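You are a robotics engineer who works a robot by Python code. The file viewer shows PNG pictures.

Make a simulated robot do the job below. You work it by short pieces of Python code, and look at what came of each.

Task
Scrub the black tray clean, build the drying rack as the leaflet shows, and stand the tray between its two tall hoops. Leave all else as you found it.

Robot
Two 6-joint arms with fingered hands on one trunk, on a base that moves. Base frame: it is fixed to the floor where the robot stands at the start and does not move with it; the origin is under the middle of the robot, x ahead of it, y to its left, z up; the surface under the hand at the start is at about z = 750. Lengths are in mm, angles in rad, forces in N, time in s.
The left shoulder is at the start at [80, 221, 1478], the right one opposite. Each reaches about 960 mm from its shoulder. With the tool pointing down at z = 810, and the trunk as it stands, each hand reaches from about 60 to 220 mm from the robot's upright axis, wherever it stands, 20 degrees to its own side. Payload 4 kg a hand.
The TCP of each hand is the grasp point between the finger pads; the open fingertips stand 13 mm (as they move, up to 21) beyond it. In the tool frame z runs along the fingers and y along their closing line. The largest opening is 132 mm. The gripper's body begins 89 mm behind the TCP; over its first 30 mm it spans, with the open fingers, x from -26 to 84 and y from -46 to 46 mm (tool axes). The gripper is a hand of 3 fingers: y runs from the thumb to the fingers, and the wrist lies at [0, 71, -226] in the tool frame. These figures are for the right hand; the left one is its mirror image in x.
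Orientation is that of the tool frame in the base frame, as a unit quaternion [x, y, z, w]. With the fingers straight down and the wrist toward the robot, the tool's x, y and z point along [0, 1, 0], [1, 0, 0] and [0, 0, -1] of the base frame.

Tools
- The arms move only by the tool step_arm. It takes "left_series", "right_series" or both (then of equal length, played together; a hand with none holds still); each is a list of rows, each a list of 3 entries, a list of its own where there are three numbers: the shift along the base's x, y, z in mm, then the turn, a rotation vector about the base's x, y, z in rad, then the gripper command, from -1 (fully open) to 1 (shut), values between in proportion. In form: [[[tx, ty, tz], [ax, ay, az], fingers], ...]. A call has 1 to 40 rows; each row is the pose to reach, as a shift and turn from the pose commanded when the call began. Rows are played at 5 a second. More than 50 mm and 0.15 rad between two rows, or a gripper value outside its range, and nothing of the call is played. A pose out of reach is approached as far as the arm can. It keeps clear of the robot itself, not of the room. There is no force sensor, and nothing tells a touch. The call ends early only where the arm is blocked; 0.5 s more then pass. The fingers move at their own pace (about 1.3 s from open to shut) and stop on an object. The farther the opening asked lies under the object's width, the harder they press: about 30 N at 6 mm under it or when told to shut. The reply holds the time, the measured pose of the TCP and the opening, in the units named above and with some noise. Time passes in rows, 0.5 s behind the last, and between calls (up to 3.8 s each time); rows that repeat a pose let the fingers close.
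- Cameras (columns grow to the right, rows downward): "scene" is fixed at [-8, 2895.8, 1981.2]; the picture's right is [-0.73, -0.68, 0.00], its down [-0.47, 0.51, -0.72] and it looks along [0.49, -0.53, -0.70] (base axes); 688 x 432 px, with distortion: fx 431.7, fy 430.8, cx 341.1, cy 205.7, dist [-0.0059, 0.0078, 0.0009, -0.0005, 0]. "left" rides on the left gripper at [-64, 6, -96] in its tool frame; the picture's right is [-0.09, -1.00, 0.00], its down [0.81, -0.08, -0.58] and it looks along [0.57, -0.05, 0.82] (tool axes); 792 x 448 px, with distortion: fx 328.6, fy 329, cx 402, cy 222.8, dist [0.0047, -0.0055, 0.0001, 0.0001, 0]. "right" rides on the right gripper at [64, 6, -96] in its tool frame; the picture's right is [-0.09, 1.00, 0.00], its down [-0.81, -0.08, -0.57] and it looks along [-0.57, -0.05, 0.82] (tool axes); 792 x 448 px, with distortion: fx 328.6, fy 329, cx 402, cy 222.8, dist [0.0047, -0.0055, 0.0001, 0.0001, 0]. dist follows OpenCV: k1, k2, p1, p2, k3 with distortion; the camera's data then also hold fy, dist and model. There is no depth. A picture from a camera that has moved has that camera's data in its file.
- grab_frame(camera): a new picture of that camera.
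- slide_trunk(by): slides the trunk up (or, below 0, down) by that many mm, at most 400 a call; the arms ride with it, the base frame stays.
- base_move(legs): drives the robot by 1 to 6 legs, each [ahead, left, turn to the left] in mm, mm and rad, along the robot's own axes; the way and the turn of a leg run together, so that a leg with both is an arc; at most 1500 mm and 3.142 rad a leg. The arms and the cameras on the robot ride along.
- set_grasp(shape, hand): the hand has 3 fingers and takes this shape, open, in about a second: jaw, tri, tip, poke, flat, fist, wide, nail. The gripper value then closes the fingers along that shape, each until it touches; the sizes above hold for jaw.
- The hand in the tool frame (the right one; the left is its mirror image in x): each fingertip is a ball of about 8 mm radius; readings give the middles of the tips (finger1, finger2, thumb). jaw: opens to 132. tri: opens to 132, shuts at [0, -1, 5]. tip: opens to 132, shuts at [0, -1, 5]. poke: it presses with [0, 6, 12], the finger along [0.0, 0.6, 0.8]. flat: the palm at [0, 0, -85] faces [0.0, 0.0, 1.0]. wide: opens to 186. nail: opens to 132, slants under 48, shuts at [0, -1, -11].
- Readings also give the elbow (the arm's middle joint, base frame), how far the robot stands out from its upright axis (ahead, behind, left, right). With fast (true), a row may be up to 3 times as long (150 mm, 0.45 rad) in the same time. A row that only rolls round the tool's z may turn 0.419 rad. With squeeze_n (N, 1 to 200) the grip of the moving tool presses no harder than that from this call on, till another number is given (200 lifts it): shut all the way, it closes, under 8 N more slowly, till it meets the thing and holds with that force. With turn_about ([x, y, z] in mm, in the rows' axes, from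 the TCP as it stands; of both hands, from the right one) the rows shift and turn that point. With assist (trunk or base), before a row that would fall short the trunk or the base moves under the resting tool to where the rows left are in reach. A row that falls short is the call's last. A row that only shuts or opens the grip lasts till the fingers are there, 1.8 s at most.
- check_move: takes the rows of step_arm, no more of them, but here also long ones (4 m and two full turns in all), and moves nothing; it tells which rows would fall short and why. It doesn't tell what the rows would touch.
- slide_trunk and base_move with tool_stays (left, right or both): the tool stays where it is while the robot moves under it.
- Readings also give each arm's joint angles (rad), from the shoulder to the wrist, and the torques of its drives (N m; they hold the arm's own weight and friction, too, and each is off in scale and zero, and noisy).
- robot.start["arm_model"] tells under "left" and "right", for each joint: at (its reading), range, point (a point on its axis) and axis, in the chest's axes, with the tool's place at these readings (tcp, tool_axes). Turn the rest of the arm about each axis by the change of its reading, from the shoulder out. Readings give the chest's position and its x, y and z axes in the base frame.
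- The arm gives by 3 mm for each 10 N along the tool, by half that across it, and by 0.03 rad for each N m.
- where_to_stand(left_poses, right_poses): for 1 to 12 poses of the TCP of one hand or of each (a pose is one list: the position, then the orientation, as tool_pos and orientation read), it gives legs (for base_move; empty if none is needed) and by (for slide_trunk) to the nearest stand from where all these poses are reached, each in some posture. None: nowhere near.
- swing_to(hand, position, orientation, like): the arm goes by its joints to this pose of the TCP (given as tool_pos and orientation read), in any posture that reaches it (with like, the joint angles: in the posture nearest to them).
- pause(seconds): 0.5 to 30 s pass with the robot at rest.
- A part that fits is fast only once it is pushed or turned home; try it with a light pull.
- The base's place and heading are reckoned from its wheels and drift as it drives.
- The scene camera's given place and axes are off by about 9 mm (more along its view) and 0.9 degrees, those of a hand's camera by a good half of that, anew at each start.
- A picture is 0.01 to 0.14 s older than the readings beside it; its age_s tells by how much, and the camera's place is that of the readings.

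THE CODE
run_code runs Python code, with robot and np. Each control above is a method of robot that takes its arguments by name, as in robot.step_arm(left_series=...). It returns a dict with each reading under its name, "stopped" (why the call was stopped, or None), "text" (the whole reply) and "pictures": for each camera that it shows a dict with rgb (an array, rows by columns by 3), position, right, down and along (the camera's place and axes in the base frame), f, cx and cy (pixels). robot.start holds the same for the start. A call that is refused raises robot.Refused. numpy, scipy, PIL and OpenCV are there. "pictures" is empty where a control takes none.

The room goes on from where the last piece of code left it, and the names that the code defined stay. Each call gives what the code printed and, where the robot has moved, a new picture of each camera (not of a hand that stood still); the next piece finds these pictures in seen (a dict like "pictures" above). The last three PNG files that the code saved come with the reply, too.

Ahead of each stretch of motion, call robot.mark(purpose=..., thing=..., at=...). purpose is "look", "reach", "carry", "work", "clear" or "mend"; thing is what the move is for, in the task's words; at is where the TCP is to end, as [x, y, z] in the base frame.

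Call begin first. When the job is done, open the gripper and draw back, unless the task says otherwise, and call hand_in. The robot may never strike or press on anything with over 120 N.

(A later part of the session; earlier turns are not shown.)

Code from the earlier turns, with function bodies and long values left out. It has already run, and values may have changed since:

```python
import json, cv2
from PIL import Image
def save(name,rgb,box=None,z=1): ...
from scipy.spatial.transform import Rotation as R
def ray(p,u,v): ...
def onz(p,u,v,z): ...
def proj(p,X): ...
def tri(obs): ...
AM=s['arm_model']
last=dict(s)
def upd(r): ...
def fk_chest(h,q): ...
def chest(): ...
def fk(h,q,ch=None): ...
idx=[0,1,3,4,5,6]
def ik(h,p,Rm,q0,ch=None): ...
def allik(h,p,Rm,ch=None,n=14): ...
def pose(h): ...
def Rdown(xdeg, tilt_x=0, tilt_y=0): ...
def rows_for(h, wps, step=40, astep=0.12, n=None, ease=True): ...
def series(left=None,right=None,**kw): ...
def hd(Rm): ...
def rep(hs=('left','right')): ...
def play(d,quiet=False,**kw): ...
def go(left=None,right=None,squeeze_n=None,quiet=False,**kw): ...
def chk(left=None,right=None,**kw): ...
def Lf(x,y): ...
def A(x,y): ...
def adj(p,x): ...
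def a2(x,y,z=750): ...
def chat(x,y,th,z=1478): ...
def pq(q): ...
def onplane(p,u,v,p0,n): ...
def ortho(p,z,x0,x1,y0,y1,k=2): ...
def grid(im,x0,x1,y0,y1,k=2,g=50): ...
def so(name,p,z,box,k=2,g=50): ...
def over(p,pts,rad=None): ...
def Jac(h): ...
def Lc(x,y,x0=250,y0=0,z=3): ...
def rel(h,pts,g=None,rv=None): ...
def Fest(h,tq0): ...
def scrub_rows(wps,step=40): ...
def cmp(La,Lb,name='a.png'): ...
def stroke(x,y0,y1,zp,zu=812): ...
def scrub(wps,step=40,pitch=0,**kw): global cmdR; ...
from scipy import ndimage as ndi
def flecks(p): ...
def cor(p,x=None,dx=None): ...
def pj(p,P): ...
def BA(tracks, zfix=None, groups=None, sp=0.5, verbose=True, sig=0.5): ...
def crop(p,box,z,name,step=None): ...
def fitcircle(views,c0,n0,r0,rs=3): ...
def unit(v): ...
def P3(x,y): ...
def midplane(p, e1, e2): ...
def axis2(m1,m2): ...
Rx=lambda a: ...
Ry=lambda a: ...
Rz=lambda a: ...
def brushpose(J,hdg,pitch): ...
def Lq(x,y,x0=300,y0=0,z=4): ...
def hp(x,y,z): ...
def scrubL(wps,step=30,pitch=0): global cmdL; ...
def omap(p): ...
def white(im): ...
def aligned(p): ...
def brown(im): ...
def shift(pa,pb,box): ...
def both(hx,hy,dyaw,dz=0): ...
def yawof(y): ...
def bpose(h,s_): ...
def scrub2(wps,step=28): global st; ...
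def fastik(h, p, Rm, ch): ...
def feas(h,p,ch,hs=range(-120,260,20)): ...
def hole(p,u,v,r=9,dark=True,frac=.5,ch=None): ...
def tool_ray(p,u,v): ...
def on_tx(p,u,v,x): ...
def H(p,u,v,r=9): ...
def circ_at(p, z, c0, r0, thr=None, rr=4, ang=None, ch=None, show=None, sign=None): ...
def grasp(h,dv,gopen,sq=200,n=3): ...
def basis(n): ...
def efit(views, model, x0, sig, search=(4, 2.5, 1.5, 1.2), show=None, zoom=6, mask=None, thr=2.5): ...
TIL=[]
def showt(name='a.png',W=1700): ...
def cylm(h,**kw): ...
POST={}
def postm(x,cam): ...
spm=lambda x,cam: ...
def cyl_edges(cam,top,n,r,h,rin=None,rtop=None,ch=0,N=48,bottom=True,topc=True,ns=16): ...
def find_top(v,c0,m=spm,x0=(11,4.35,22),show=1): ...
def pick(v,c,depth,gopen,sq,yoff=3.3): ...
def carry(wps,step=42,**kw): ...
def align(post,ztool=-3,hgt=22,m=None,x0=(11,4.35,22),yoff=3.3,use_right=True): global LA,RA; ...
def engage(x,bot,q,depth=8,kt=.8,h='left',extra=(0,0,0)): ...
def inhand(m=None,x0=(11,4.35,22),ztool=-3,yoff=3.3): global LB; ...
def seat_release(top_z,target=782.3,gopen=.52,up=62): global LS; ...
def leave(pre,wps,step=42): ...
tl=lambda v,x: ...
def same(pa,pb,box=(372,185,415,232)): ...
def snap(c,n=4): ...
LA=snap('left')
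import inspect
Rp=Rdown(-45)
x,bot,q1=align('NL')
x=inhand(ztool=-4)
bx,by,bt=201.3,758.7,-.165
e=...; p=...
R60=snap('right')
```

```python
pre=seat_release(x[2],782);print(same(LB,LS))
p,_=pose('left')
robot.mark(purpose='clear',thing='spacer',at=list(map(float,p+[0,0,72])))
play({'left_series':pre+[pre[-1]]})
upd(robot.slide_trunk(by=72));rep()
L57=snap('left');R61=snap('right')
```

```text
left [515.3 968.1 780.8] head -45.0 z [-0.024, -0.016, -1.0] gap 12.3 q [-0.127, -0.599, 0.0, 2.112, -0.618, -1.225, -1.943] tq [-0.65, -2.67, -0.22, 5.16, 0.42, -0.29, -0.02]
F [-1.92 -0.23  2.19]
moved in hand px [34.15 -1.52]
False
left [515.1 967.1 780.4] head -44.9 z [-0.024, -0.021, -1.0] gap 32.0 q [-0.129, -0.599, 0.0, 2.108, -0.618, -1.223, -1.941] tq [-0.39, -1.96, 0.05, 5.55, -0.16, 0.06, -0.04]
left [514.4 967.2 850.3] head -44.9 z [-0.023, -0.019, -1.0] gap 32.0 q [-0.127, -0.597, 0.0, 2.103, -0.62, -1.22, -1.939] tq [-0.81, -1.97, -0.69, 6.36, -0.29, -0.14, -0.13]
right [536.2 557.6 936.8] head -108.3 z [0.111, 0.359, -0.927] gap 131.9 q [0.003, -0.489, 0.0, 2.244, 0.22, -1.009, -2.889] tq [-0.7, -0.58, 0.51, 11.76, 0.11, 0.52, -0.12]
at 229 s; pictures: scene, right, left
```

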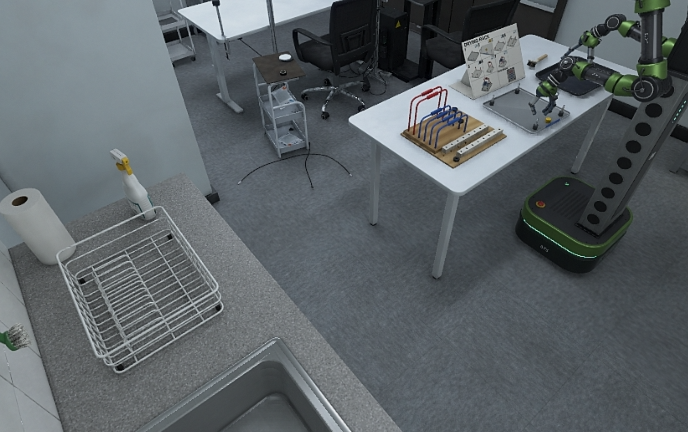

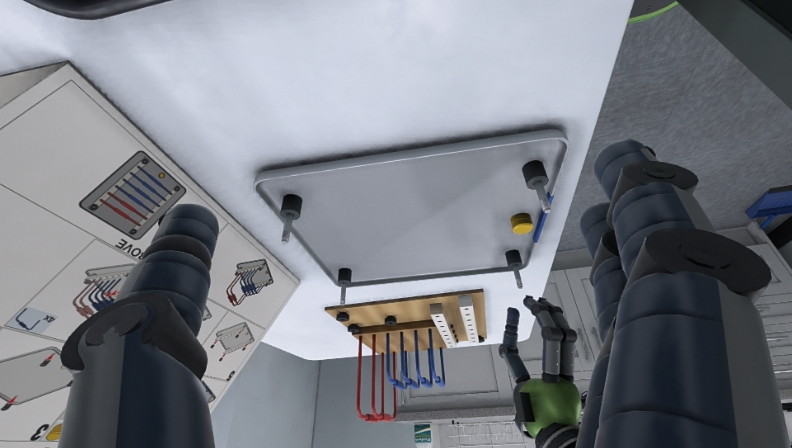

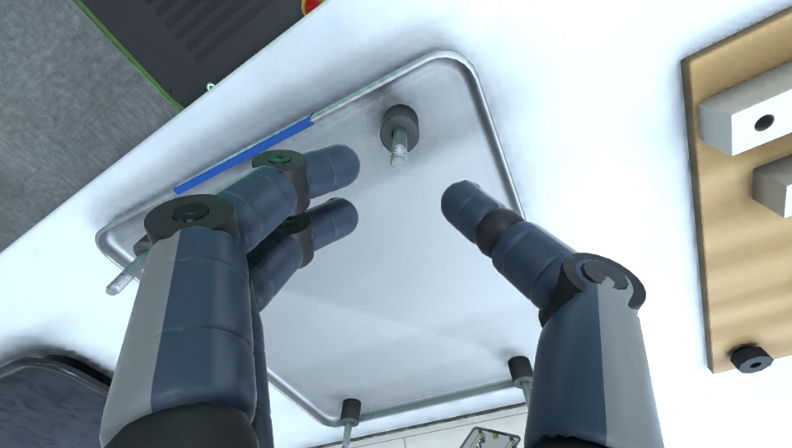

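```python
a=ortho(cor(L57),783.8,560,800,1080,1480,3);b=ortho(cor(R61),783.8,560,800,1080,1480,3)
Image.fromarray(np.hstack([grid(a,560,800,1080,1480,3,20),grid(b,560,800,1080,1480,3,20)])).save('a.png')
crop(R61,(60,130,330,400),4,'b.png')
```

```text
at 229 s; pictures: b.png
```

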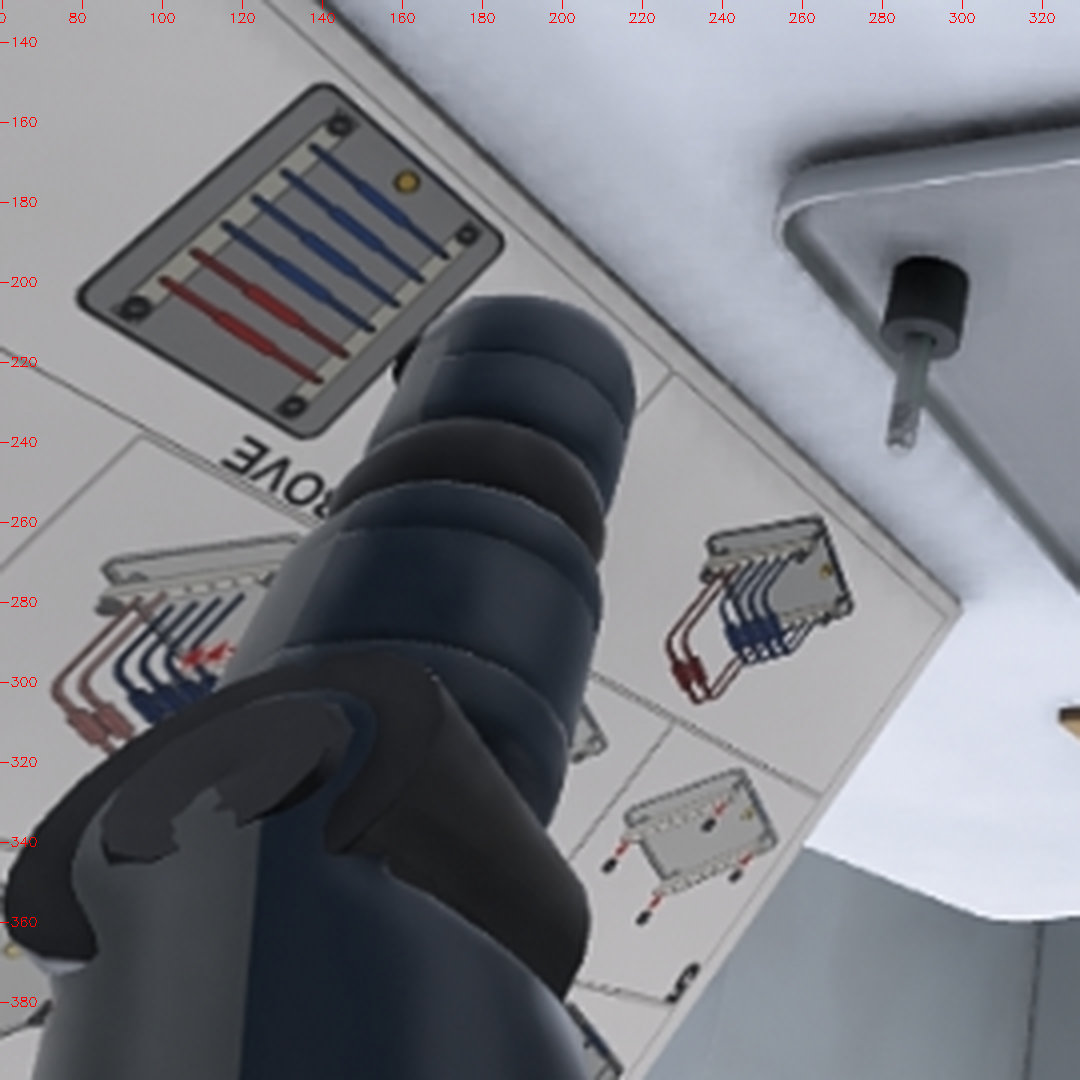

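View a.png

```text
The path a.png is not an absolute path, it should start with `/`. Maybe you meant /a.png?
```

```python
import os;print(os.getcwd(),os.path.getsize('a.png'))
a=ortho(cor(L57),783.8,560,800,1080,1480,2);b=ortho(cor(R61),783.8,560,800,1080,1480,2)
Image.fromarray(np.vstack([grid(a,560,800,1080,1480,2,20),grid(b,560,800,1080,1480,2,20)])).save('c.png')
crop(R61,(310,280,500,430),6,'b.png')
```

```text
/workdir/runs/start0 685757
at 229 s; pictures: c.png, b.png
```

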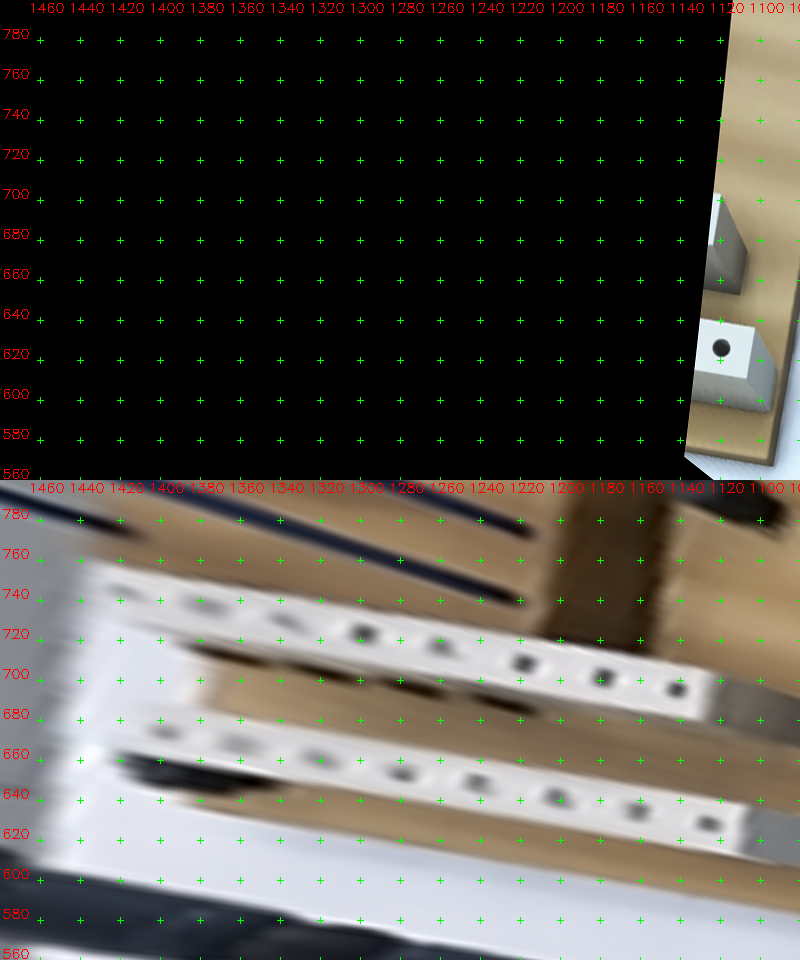

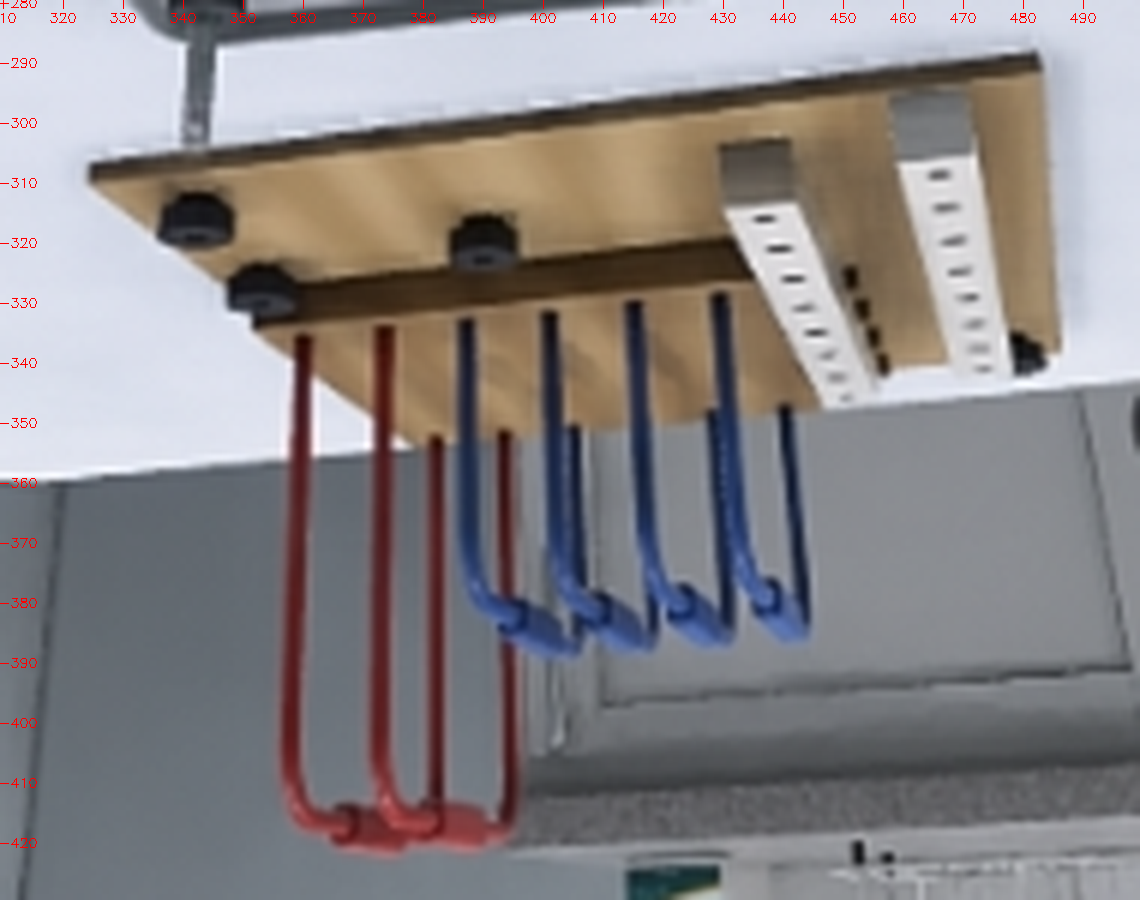

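```python
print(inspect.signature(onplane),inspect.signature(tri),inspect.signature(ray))
c=cor(R61);u=np.array([np.cos(np.radians(80.4)),np.sin(np.radians(80.4)),0]);nrm=np.array([u[1],-u[0],0])
for nm,leg,uv in [('blue1',(745,1240),(437.3,379)),('blue4',(849,1221),(394.5,382)),('red1',(884,1215),(381.5,416.3)),('red2',(920,1209),(367,417))]:
    d=ray(c,*uv);d=d[-1] if isinstance(d,tuple) else d
    # plane through the leg foot, normal along hoop direction at 70 mm in
    P0=np.array([*leg,778.7])+70*u;t=((P0-c['position'])@u)/(d@u);print(nm,c['position']+t*d,P0)
for uv in [(429.5,328.5),(415,329.7),(401,331.3),(387,332.7),(373.3,333.8),(360,335.3),(440.3,347),(393.5,351),(382,352)]: print(uv,onz(c,*uv,778.7))
p,_=pose('left')
wps=[([570,1100,862],Rdown(15),.3),([645,1245,848],Rdown(80.4),.2)]
dd=series(left=wps,step=42,astep=.14);print(len(dd['left_series']),robot.check_move(**dd)['text'])
```

```text
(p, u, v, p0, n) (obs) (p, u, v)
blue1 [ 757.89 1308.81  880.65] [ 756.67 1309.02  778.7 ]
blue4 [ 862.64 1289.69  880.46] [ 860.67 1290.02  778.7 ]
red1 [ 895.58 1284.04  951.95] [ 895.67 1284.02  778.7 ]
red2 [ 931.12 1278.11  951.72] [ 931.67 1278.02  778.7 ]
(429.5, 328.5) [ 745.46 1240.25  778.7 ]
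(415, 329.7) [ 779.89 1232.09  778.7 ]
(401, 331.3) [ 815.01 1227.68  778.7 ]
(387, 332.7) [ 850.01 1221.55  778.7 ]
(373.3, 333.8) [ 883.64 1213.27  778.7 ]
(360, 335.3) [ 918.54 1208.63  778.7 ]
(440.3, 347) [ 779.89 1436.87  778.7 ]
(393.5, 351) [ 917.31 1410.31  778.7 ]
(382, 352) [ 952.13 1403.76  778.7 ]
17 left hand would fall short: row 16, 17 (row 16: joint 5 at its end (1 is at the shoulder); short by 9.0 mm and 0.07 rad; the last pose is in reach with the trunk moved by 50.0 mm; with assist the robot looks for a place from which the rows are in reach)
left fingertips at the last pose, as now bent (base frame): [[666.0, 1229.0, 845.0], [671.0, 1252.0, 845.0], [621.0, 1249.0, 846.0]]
at 229 s; pictures: scene
```

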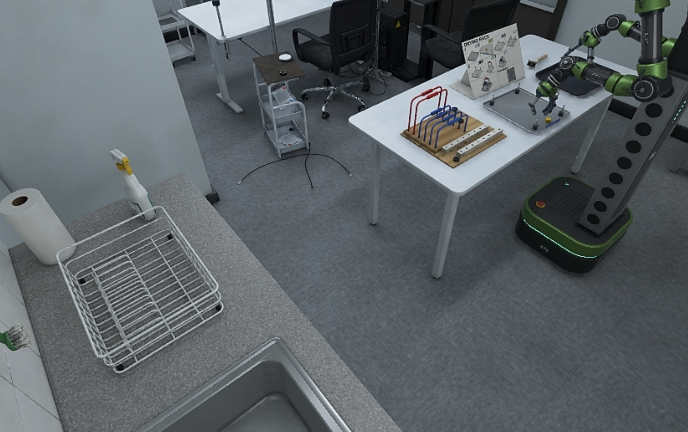

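```python
ch=chest();print(ch[0])
for tx,ty in [(0,0),(6,0),(10,0),(14,0),(10,5)]:
    out=[]
    for nm,p,h_ in [('r1',[649,1255,777],80.4),('r1h',[649,1255,850],80.4),('r2',[716,1272,777],80.4),('r2h',[716,1272,850],80.4),('mid',[630,1100,860],35),('pl',[646,935,799],-13.5),('plh',[646,935,850],-13.5),('pr',[599,740,799],-13.5),('prh',[599,740,850],-13.5)]:
        q,e=fastik('left',np.array(p,float),Rdown(h_,tx,ty),ch);out.append('%s %.0f %.2f %.2f'%(nm,e,q[5],q[3]))
    print(tx,ty,' | '.join(out))
wps=[([570,1100,860],Rdown(15,6),.3),([645,1245,842],Rdown(80.4,10),.2)]
dd=series(left=wps,step=42,astep=.14);print(len(dd['left_series']),robot.check_move(**dd)['text'])
```

```text
[ 203.2  761.5 1469.4]
0 0 r1 0 -1.80 0.90 | r1h 4 -2.01 1.21 | r2 6 -1.53 0.21 | r2h 0 -1.93 0.86 | mid 0 -1.89 1.70 | pl 0 -1.54 1.60 | plh 0 -1.66 1.76 | pr 0 -1.85 1.40 | prh 0 -1.98 1.57
6 0 r1 0 -1.78 0.98 | r1h 0 -1.99 1.29 | r2 0 -1.60 0.42 | r2h 0 -1.92 0.96 | mid 0 -1.83 1.76 | pl 0 -1.46 1.65 | plh 0 -1.58 1.82 | pr 0 -1.81 1.46 | prh 0 -1.93 1.63
10 0 r1 0 -1.77 1.02 | r1h 0 -1.97 1.32 | r2 0 -1.63 0.55 | r2h 0 -1.91 1.01 | mid 0 -1.79 1.79 | pl 0 -1.41 1.68 | plh 0 -1.52 1.85 | pr 0 -1.78 1.49 | prh 0 -1.90 1.66
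14 0 r1 0 -1.76 1.05 | r1h 0 -1.95 1.35 | r2 0 -1.64 0.62 | r2h 0 -1.90 1.05 | mid 0 -1.74 1.81 | pl 0 -1.35 1.70 | plh 0 -1.45 1.87 | pr 0 -1.75 1.51 | prh 0 -1.86 1.68
10 5 r1 0 -1.72 1.12 | r1h 0 -1.92 1.40 | r2 0 -1.63 0.75 | r2h 0 -1.87 1.11 | mid 0 -1.73 1.82 | pl 0 -1.36 1.70 | plh 0 -1.48 1.87 | pr 0 -1.71 1.54 | prh 0 -1.84 1.71
17 left hand would fall short: row 7 (row 7: the arm would meet the robot's body; short by 13.0 mm and 0.087 rad; another posture of the arm reaches the last pose; with assist the robot looks for a place from which the rows are in reach)
left fingertips at the last pose, as now bent (base frame): [[666.0, 1230.0, 837.0], [671.0, 1253.0, 841.0], [621.0, 1249.0, 840.0]]
at 229 s; pictures: scene
```

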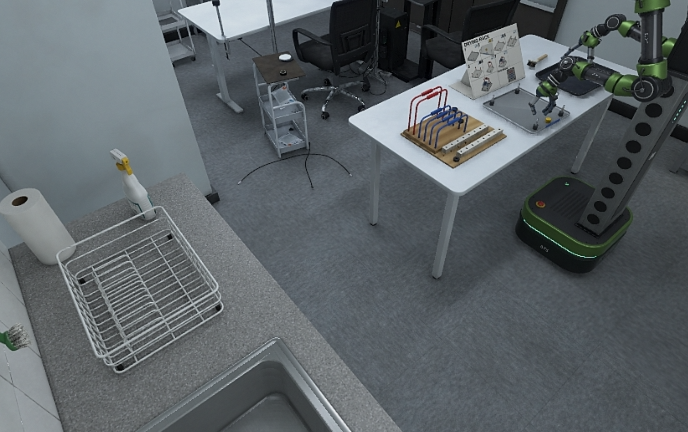

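```python
wps=[([615,1085,858],Rdown(8,5),.3),([645,1245,838],Rdown(80.4,10),.2)]
dd=series(left=wps,step=42,astep=.145);t=robot.check_move(**dd)['text'];print(len(dd['left_series']),t)
if t.startswith('every'):
    robot.mark(purpose='reach',thing='rail',at=[649,1255,778])
    play(dd);L58=snap('left')
    so('a.png',cor(L58),783.8,(580,820,1120,1480),3,20)
```

```text
17 every row is in reach
left fingertips at the last pose, as now bent (base frame): [[666.0, 1230.0, 833.0], [671.0, 1253.0, 837.0], [621.0, 1249.0, 836.0]]
left [ 646.7 1244.5  839.8] head 80.3 z [0.026, 0.17, -0.985] gap 52.1 q [0.682, 0.201, 0.0, 1.342, -0.592, -1.972, -0.744] tq [-0.91, 12.49, -0.37, 5.91, -0.32, -0.53, -0.04]
at 234 s; pictures: scene, left, a.png
```

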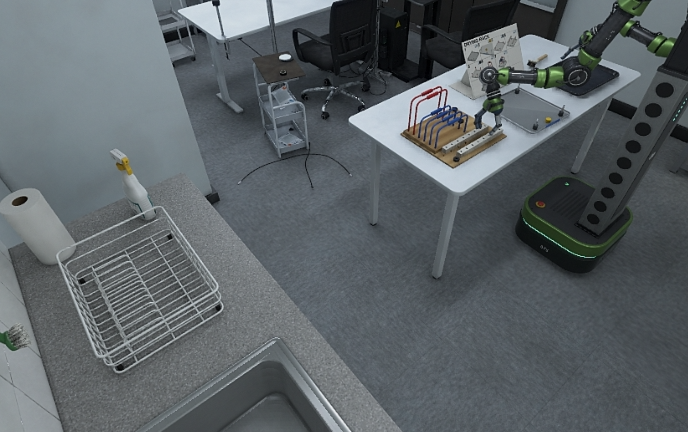

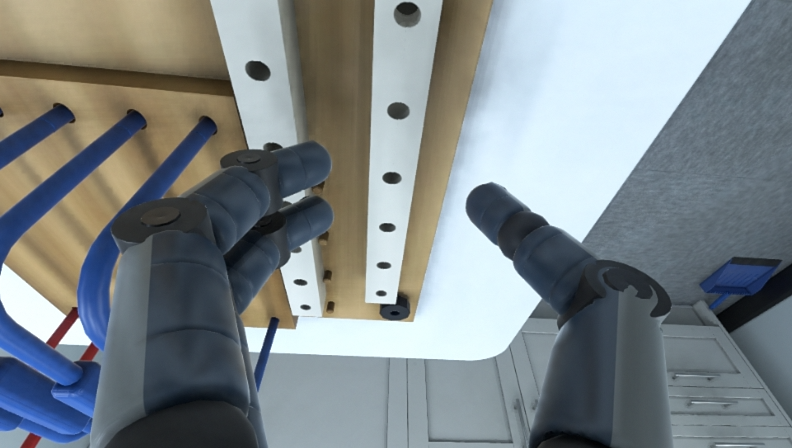

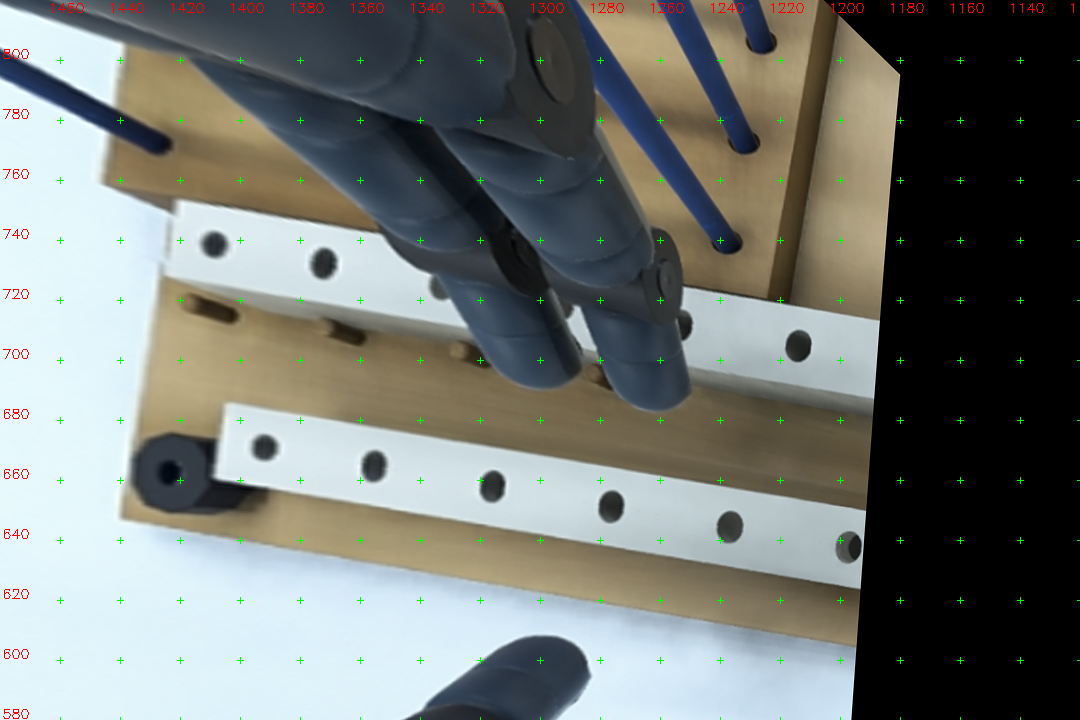

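```python
HS=np.array([-137,-100,-60,-20,20,60,100,137.])
def railT(x): return np.array(x[:3]),R.from_euler('ZYX',x[3:6]).as_matrix()
def railm(x,cam):
    # x: top centre(3), yaw,pitch,roll, half width, half length, height, end r, slot a, slot b
    c,M=railT(x);w,l,h,re,sa,sb=x[6:12];P=[];T=[];cl=M.T@(cam-c)
    s=np.linspace(-l+3,l-3,50)
    for sg in(1,-1):
        P.append(np.c_[s,0*s+sg*w,0*s]);T.append(np.tile([1,0,0],(50,1)))
        v=np.linspace(-w+2,w-2,8);P.append(np.c_[0*v+sg*l,v,0*v]);T.append(np.tile([0,1,0],(8,1)))
    a=np.linspace(0,2*np.pi,16,endpoint=False)
    for hx in HS:
        A,B=(re,re) if abs(hx)>120 else (sa,sb)
        P.append(np.c_[hx+A*np.cos(a),B*np.sin(a),0*a]);T.append(np.c_[-A*np.sin(a),B*np.cos(a),0*a]/A)
    P=np.vstack(P);T=np.vstack(T).astype(float)
    return c+P@M.T,T@M.T
def fmask(v,thr=.5,dil=4):
    # dark blue-grey fingers
    im=v['rgb'].astype(float);m=(im.mean(2)<125)&(im[...,2]>im[...,0]+6)
    m=ndi.binary_opening(m,iterations=9);return ndi.binary_dilation(m,iterations=dil+3)
def mk_for(vs):
    ms=[fmask(v) for v in vs]
    def mk(i,uv,P):
        u=np.clip(uv[:,0].round().astype(int),0,791);v=np.clip(uv[:,1].round().astype(int),0,447);return ~ms[i][v,u]
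    return mk
TIL.clear()
x0=[648.1,1256.7,783.8,np.radians(80.4),0,0,13,150,24,4.5,4.3,5.2]
xr1,sd=efit([L58],railm,x0,[3,3,1.5,.03,.01,.01,.5,1,.01,.3,.5,.5],search=(4,2.5,1.5,1.2),show=1,mask=mk_for([L58]));print(xr1,np.degrees(xr1[3:6]),sd)
x0=[716,1272,783.8,np.radians(80.4),0,0,13,150,24,4.5,4.3,5.2]
xr2,sd=efit([L58],railm,x0,[3,3,1.5,.03,.01,.01,.5,1,.01,.3,.5,.5],search=(4,2.5,1.5,1.2),show=1,mask=mk_for([L58]));print(xr2,np.degrees(xr2[3:6]),sd)
showt('a.png');crop(L58,(200,60,440,340),4,'b.png')
```

```text
[ 647.78 1256.31  784.31    1.4     0.     -0.     13.    152.17   24.
    4.04    4.22    5.25] [80.34  0.05 -0.02] [0.03 0.11 0.23 0.   0.   0.01 0.03 0.29 0.01 0.11 0.05 0.05]
[ 714.7  1272.84  784.51    1.4     0.     -0.     12.92  151.09   24.
    4.02    4.19    5.2 ] [80.14  0.09 -0.1 ] [0.23 0.25 0.48 0.   0.   0.01 0.07 0.42 0.01 0.12 0.07 0.07]
at 234 s; pictures: a.png, b.png
```

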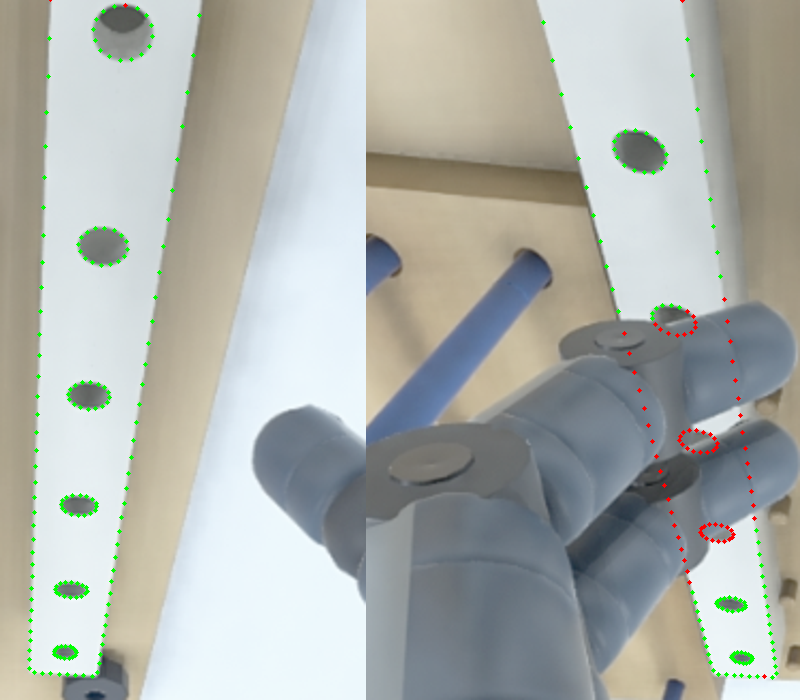

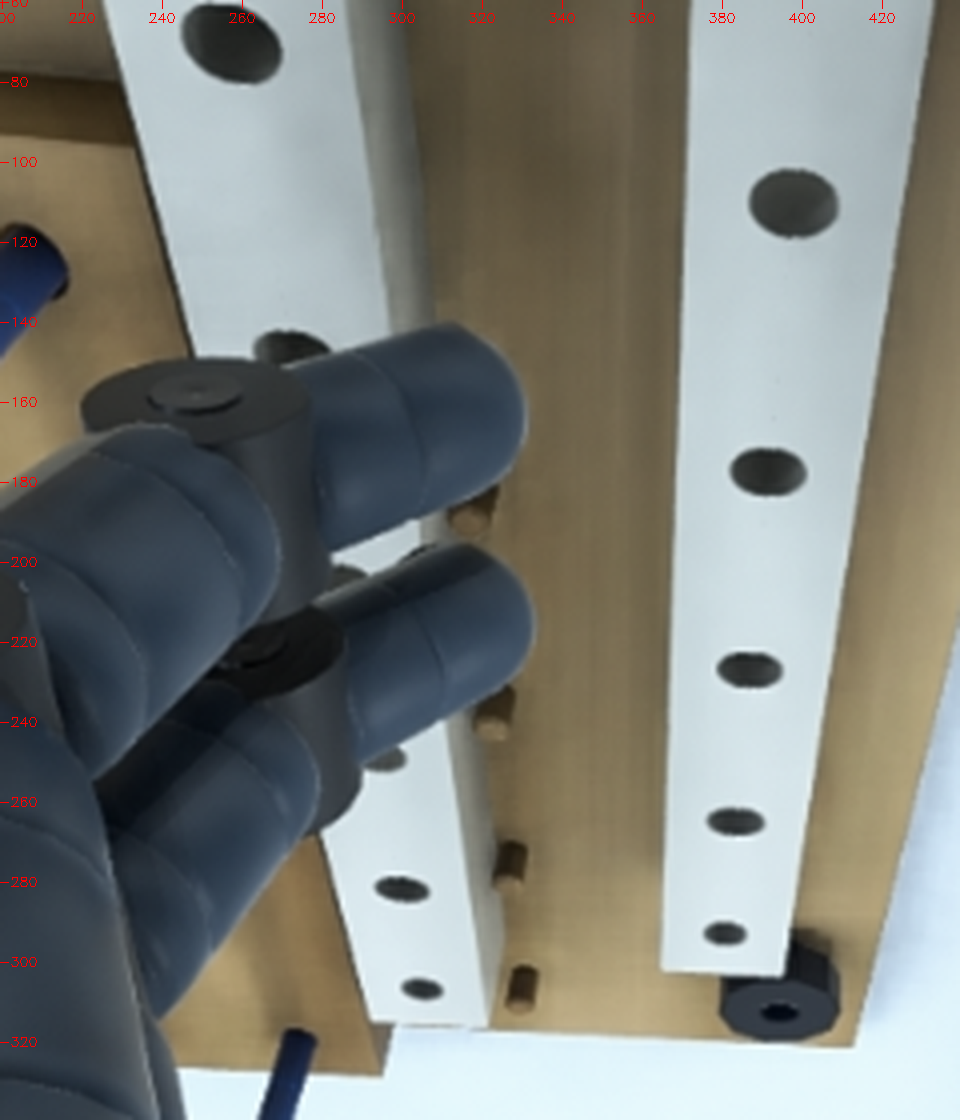

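```python
TIL.clear()
hm=lambda x,cam:cyl_edges(cam,x[:3],[0,0,1],x[3],0)
xx,sd=efit([L57],hm,[626,1120,783.8,4.3],[2,2,.01,1],show=1);print('near end hole',xx,sd)
c,M=railT(xr1);tR=L58['tR']
tgt=c-[0,0,11.5]-tR@[0,-.5,4.7]
dv=tgt-L58['tp'];print(dv,tgt,hd(tR))
pts=[np.r_[dv[:2]*a,dv[2]*b] for a,b in[(.7,.35),(1,.7),(1,.92),(1,1),(1,1)]]
dd=rel('left',pts,g=[.25,.3,.32,.45,1]);print(robot.check_move(**dd)['text'])
play(dd,squeeze_n=25);print(last['left_fingertips']);L59=snap('left')
```

```text
near end hole [ 626.24 1119.51  783.8     4.31] [0.05 0.04 0.01 0.03]
[  5.18   9.85 -61.26] [ 648.15 1255.43  777.44] 80.31400221203272
every row is in reach
left fingertips at the last pose, as now bent (base frame): [[682.0, 1238.0, 772.0], [686.0, 1261.0, 776.0], [616.0, 1261.0, 775.0]]
left [ 650.6 1253.2  778.8] head 80.2 z [0.027, 0.169, -0.985] gap 22.4 q [0.695, 0.276, 0.0, 1.054, -0.559, -1.785, -0.634] tq [-1.43, 13.88, -0.22, 5.35, -0.29, -0.58, 0.05]
[[-11.8, 18.4, 5.2], [12.1, 17.6, 4.4], [0.0, -19.3, 2.4]]
at 236 s; pictures: scene, left
```

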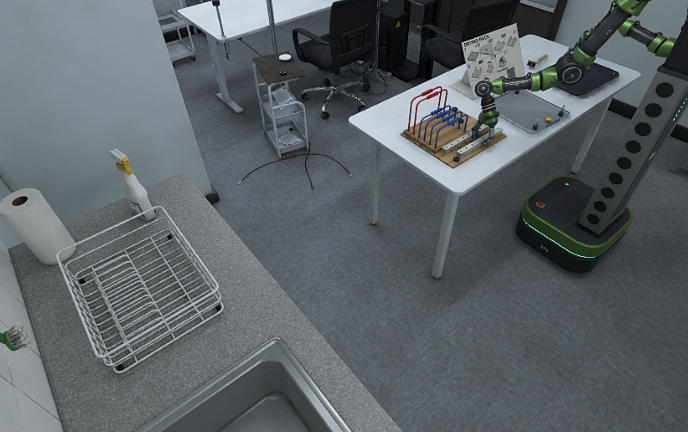

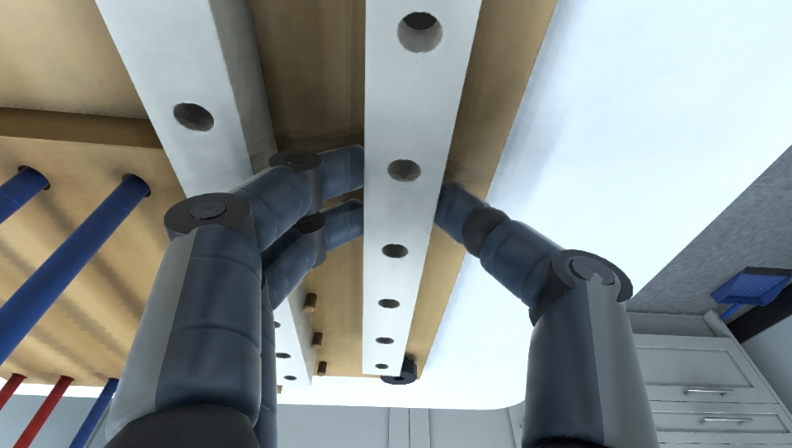

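```python
TIL.clear()
RS=[.5,1,.01,.3,.1,.1]
xr,sd=efit([L59],railm,xr1,[3,3,1.5,.03,.02,.05,.02,.02,.01,.3,.1,.1],search=(4,2.5,1.5,1.2),show=1,mask=mk_for([L59]));print(xr,np.degrees(xr[3:6]),sd)
def intool(v,x):
    c,M=railT(x);return v['tR'].T@(c-v['tp']),v['tR'].T@M
ct,Mt=intool(L59,xr);print(ct,Mt)
def toolfor(c,M,ct,Mt):
    Rt=M@Mt.T;return c-Rt@ct,Rt
PANH=np.degrees(np.arctan2(*((np.array(POST['FL'])+POST['FR']-POST['NL']-POST['NR'])[[1,0]])));print(PANH,POST)
cR=(np.array(POST['FR'])+POST['NR'])/2
Rzd=lambda a:R.from_euler('z',a,degrees=True).as_matrix()
M0=Rzd(80.3);p,Rm=pose('left')
def wp(c,a): 
    t,Rt=toolfor(np.array(c,float),Rzd(a),ct,Mt);return (t,Rt,1)
wps=[(p+[0,-3,35],None,1),wp([644,1215,852],79),wp([635,1080,863],55),wp([622,900,863],8),wp([cR[0],cR[1]+25,860],PANH),wp([cR[0],cR[1],852],PANH)]
dd=series(left=wps,step=42,astep=.12);print(len(dd['left_series']),robot.check_move(**dd)['text']);showt('a.png')
```

```text
[ 649.21 1255.79  784.6     1.41   -0.      0.04   12.99  152.17   24.
    4.01    4.28    5.32] [80.79 -0.06  2.27] [0.02 0.04 0.05 0.   0.   0.01 0.02 0.02 0.01 0.08 0.03 0.03]
[ 2.58  1.14 -7.5 ] [[ 0.99 -0.    0.17]
 [-0.01 -1.    0.04]
 [ 0.17 -0.04 -0.98]]
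-13.55299646595655 {'FL': array([779.56, 902.58, 817.51]), 'FR': array([733.11, 708.27, 816.95]), 'NL': array([512.44, 966.97, 816.65]), 'NR': array([465.99, 772.66, 817.  ])}
18 every row is in reach
left fingertips at the last pose, as now bent (base frame): [[586.0, 726.0, 840.0], [609.0, 721.0, 844.0], [606.0, 759.0, 842.0]]
at 236 s; pictures: scene, a.png
```

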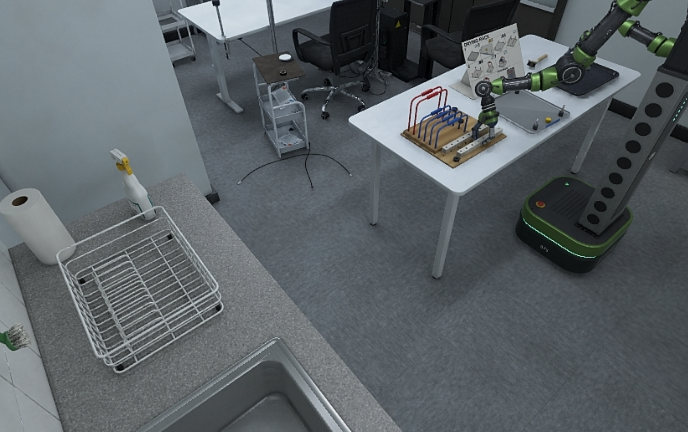

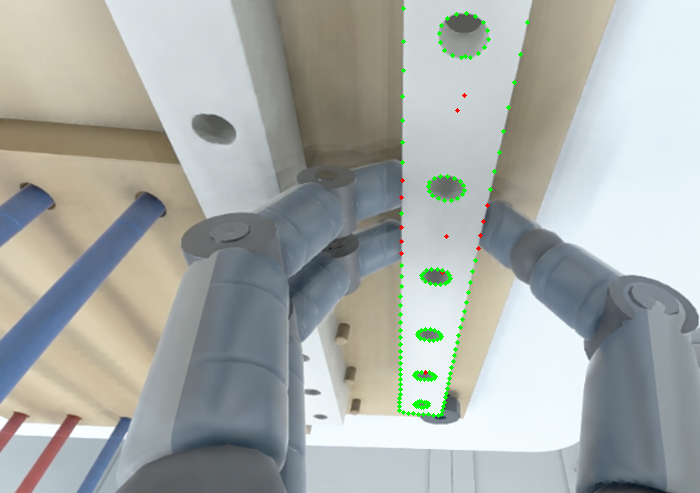

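```python
robot.mark(purpose='carry',thing='rail',at=[float(cR[0]),float(cR[1]),799.])
carry(wps[:2],step=36)
L60=snap('left');TIL.clear()
def railfit(v,ct,Mt,show=1):
    c=v['tp']+v['tR']@ct;e=R.from_matrix(v['tR']@Mt).as_euler('ZYX')
    x,sd=efit([v],railm,[*c,*e,13,152,24,4.2,4.25,5.3],[3,3,2,.03,.05,.08,.02,.02,.01,.3,.1,.1],search=(6,4,2.5,1.5,1.2),show=show,mask=mk_for([v]))
    print('rail',x[:3],np.degrees(x[3:6]),'tool',intool(v,x)[0]);return x
xr=railfit(L60,ct,Mt);showt('a.png')
```

```text
left [ 645.7 1212.5  844.4] head 78.9 z [0.069, 0.164, -0.984] gap 22.4 q [0.63, 0.129, 0.0, 1.457, -0.564, -1.993, -0.733] tq [-0.68, 12.24, -0.69, 6.47, -0.3, -0.63, -0.04]
rail [ 643.71 1215.28  852.33] [79.1  -0.54 -0.51] tool [ 2.61  1.14 -7.3 ]
at 237 s; pictures: scene, left, a.png
```

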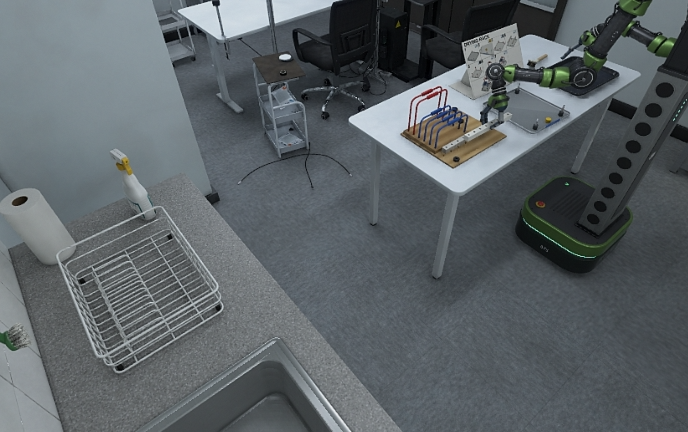

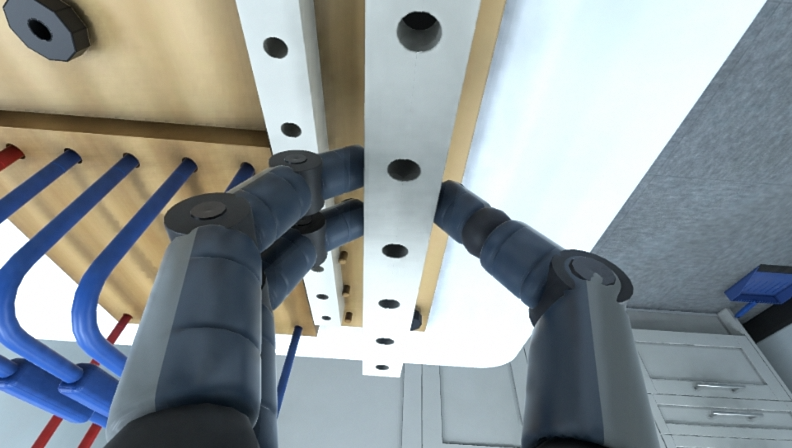

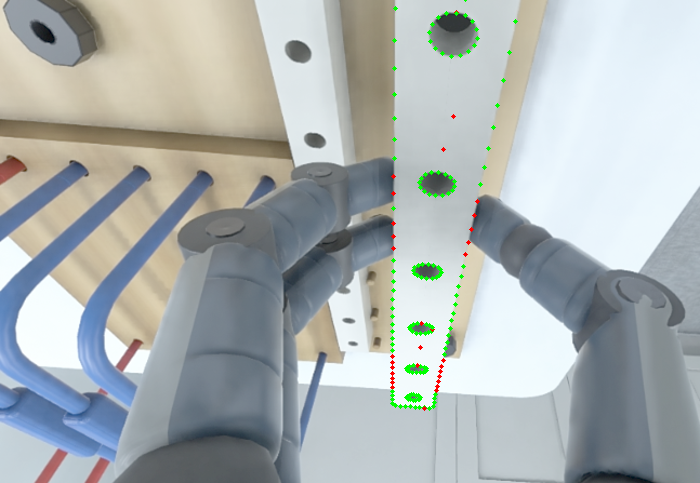

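```python
ct,Mt=intool(L60,xr)
wps=[wp([635,1080,863],55),wp([622,900,863],8),wp([cR[0]+4,cR[1]+25,860],PANH),wp([cR[0],cR[1],851],PANH)]
carry(wps,step=42)
L61=snap('left');R62=snap('right');TIL.clear();xr=railfit(L61,ct,Mt)
crop(R62,(230,130,600,330),4,'b.png')
```

```text
left [601.1 740.2 843.7] head -13.9 z [0.152, -0.069, -0.986] gap 22.3 q [-0.716, -0.047, 0.0, 1.656, -0.646, -1.868, -0.991] tq [-0.42, 8.33, -0.39, 6.61, -0.52, -0.29, -0.04]
rail [602.98 741.68 851.1 ] [-13.48   0.33   0.81] tool [ 2.66  1.   -7.36]
at 242 s; pictures: scene, left, b.png
```

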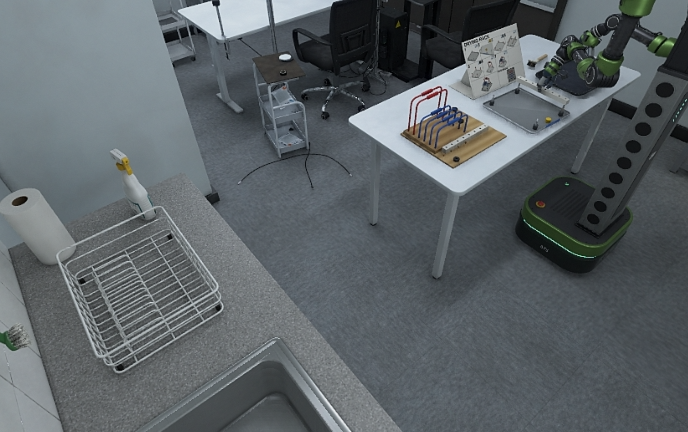

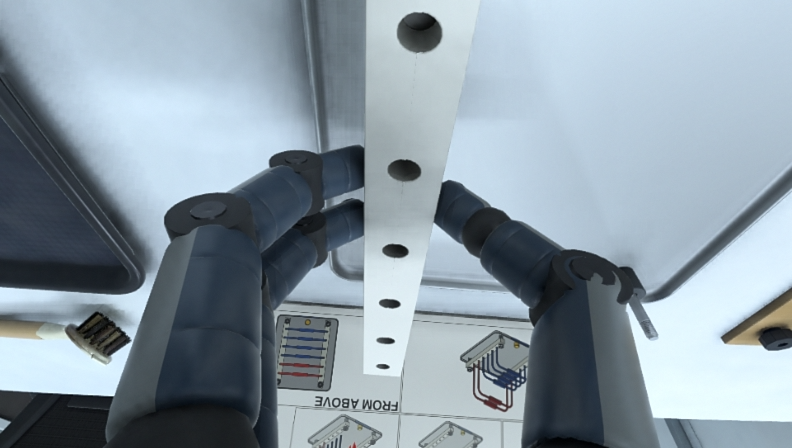

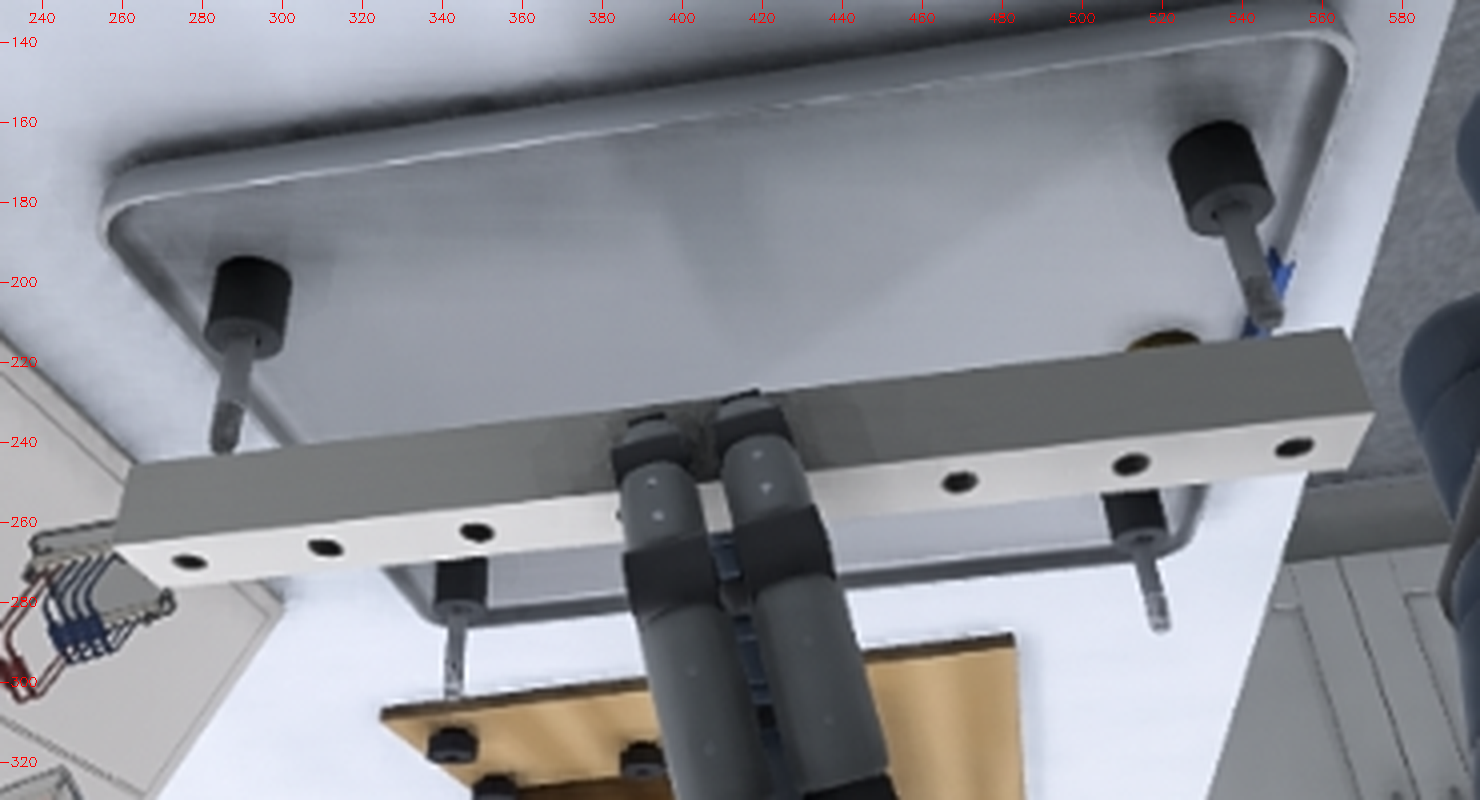

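```python
PL={'FL':(137,100),'FR':(137,-100),'NL':(-137,100),'NR':(-137,-100)}
def T6(x): return np.array(x[:3]),R.from_euler('ZYX',x[3:6]).as_matrix()
def rail_edges(x,cam,w=13,l=152,h=24,re=4.25,sa=4.25,sb=5.3,holes=True):
    c,M=T6(x);P,T=railm(np.r_[x[:6],w,l,h,re,sa,sb],cam)
    if not holes: P,T=P[:116],T[:116]
    cl=M.T@(cam-c);Q=[];U=[]
    # always the same count of points: the long side facing the camera
    sg=1 if cl[1]>0 else -1
    if abs(cl[1])>w+25:
        s=np.linspace(-l+3,l-3,50);Q.append(np.c_[s,0*s+sg*w,0*s-h]);U.append(np.tile([1,0,0],(50,1)))
        for e in(1,-1):
            z=np.linspace(-h+2,-2,8);Q.append(np.c_[0*z+e*l,0*z+sg*w,z]);U.append(np.tile([0,0,1],(8,1)))
        Q=np.vstack(Q);U=np.vstack(U).astype(float);P=np.vstack([P,c+Q@M.T]);T=np.vstack([T,U@M.T])
    return P,T
def pan_edges(x,cam,posts=('FL','FR','NL','NR'),hp=35,sp=True,rp=3.95):
    c,M=T6(x);P=[];T=[];n=M[:,2]
    for k in posts:
        t=c+M@[*PL[k],0]
        a,b=cyl_edges(cam,t,n,rp,hp-6,ch=2,rtop=2.8,N=12,bottom=False,ns=10);P.append(a);T.append(b)
        if sp:
            a,b=cyl_edges(cam,t-35*n,n,11,22,N=24,ns=8);P.append(a);T.append(b)
    return np.vstack(P),np.vstack(T)
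pc=np.mean([POST[k] for k in POST],0);print(pc)
TIL.clear()
xp,sd=efit([R61],pan_edges,[*pc,np.radians(PANH),0,0],[3,3,3,.02,.02,.02],show=1,search=(3,2,1.2));print('pan R61',xp[:3],np.degrees(xp[3:]),sd[:3],np.degrees(sd[3:]))
def m(x,cam): return rail_edges(x,cam,w=x[6],l=x[7],h=x[8])
hm_=lambda i,uv,P:~((uv[:,0]>378)&(uv[:,0]<442))
x,sd=efit([R62],m,[*xr[:6],13,152,24],[4,4,4,.02,.02,.03,.2,1,1],show=1,search=(5,3,2,1.2),mask=hm_);print('rail R62',x[:3],np.degrees(x[3:6]),x[6:],sd[:3],np.degrees(sd[3:6]));xrR=x
showt('a.png')
```

```text
[622.78 837.62 817.03]
pan R61 [622.37 837.77 817.31] [-13.54   0.    -0.07] [0.06 0.12 0.11] [0.03 0.04 0.05]
rail R62 [603.04 738.66 851.54] [-13.63   0.31   0.29] [ 13.1  151.96  23.48] [0.17 0.3  0.15] [0.16 0.09 0.36]
at 242 s; pictures: a.png
```

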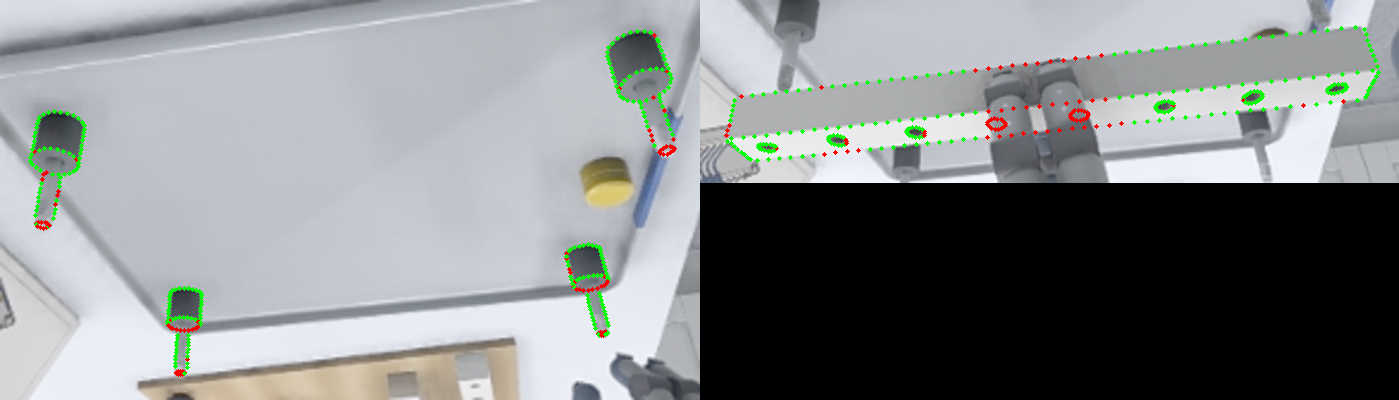

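```python
from matplotlib.path import Path as MPath
from scipy.spatial import ConvexHull
def boxmask(v,x,w=14,l=153,h=24.5,grow=2):
    c,M=T6(x);C=np.array([[a*l,b*w,-d*h+.5] for a in(1,-1) for b in(1,-1) for d in(0,1)])
    s=np.vstack([C[:4]*[t,1,1] for t in np.linspace(-1,1,31)]);W=c+s@M.T;cv=cor(v);W=W[(W-cv['position'])@cv['along']>25]
    uv=pj(cv,W);uv=uv[(np.abs(uv)<1500).all(1)];im=np.zeros((448,792),np.uint8);cv2.fillConvexPoly(im,cv2.convexHull(uv.astype(np.int32)),1)
    return ndi.binary_dilation(im,iterations=grow)
def mk_im(ms):
    def mk(i,uv,P):
        u=np.clip(uv[:,0].round().astype(int),0,791);v=np.clip(uv[:,1].round().astype(int),0,447);return ~ms[i][v,u]
    return mk
TIL.clear()
xpR,sd=efit([R62],pan_edges,xp,[3,3,3,.02,.02,.02],show=1,search=(3,2,1.2),mask=mk_im([boxmask(R62,xrR)]));print('pan R62',xpR[:3],np.degrees(xpR[3:]),sd[:3],np.degrees(sd[3:]))
def ends(xr,xp,side,h=24):
    c,M=T6(xr);cp,Mp=T6(xp);out=[]
    for e in(1,-1):
        b=c+M@[e*137,0,-h];out.append(Mp.T@(b-cp)-[e*137,side*100,0])
    print('far end',out[0],'near end',out[1],'roll %.2f'%np.degrees(xr[5]-xp[5]));return out
ends(xrR,xpR,-1)
fl=lambda x,cam:cyl_edges(cam,x[:3],[0,0,1],3.95,29,ch=2,rtop=2.8,N=12,bottom=False,ns=14)
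x,sd=efit([L61],fl,POST['FL'],[3,3,.5],show=1,mask=mk_for([L61]));print('FL in left',x,sd,'FL right',T6(xpR)[0]+T6(xpR)[1]@[137,100,0])
showt('a.png');so('b.png',cor(L61),770,(500,850,600,1000),3,20)
```

```text
Traceback (most recent call last):
  File "code118", line 2, in <module>
    from matplotlib.path import Path as MPath
ModuleNotFoundError: No module named 'matplotlib'
at 242 s; pictures: none, as the robot has not moved
```

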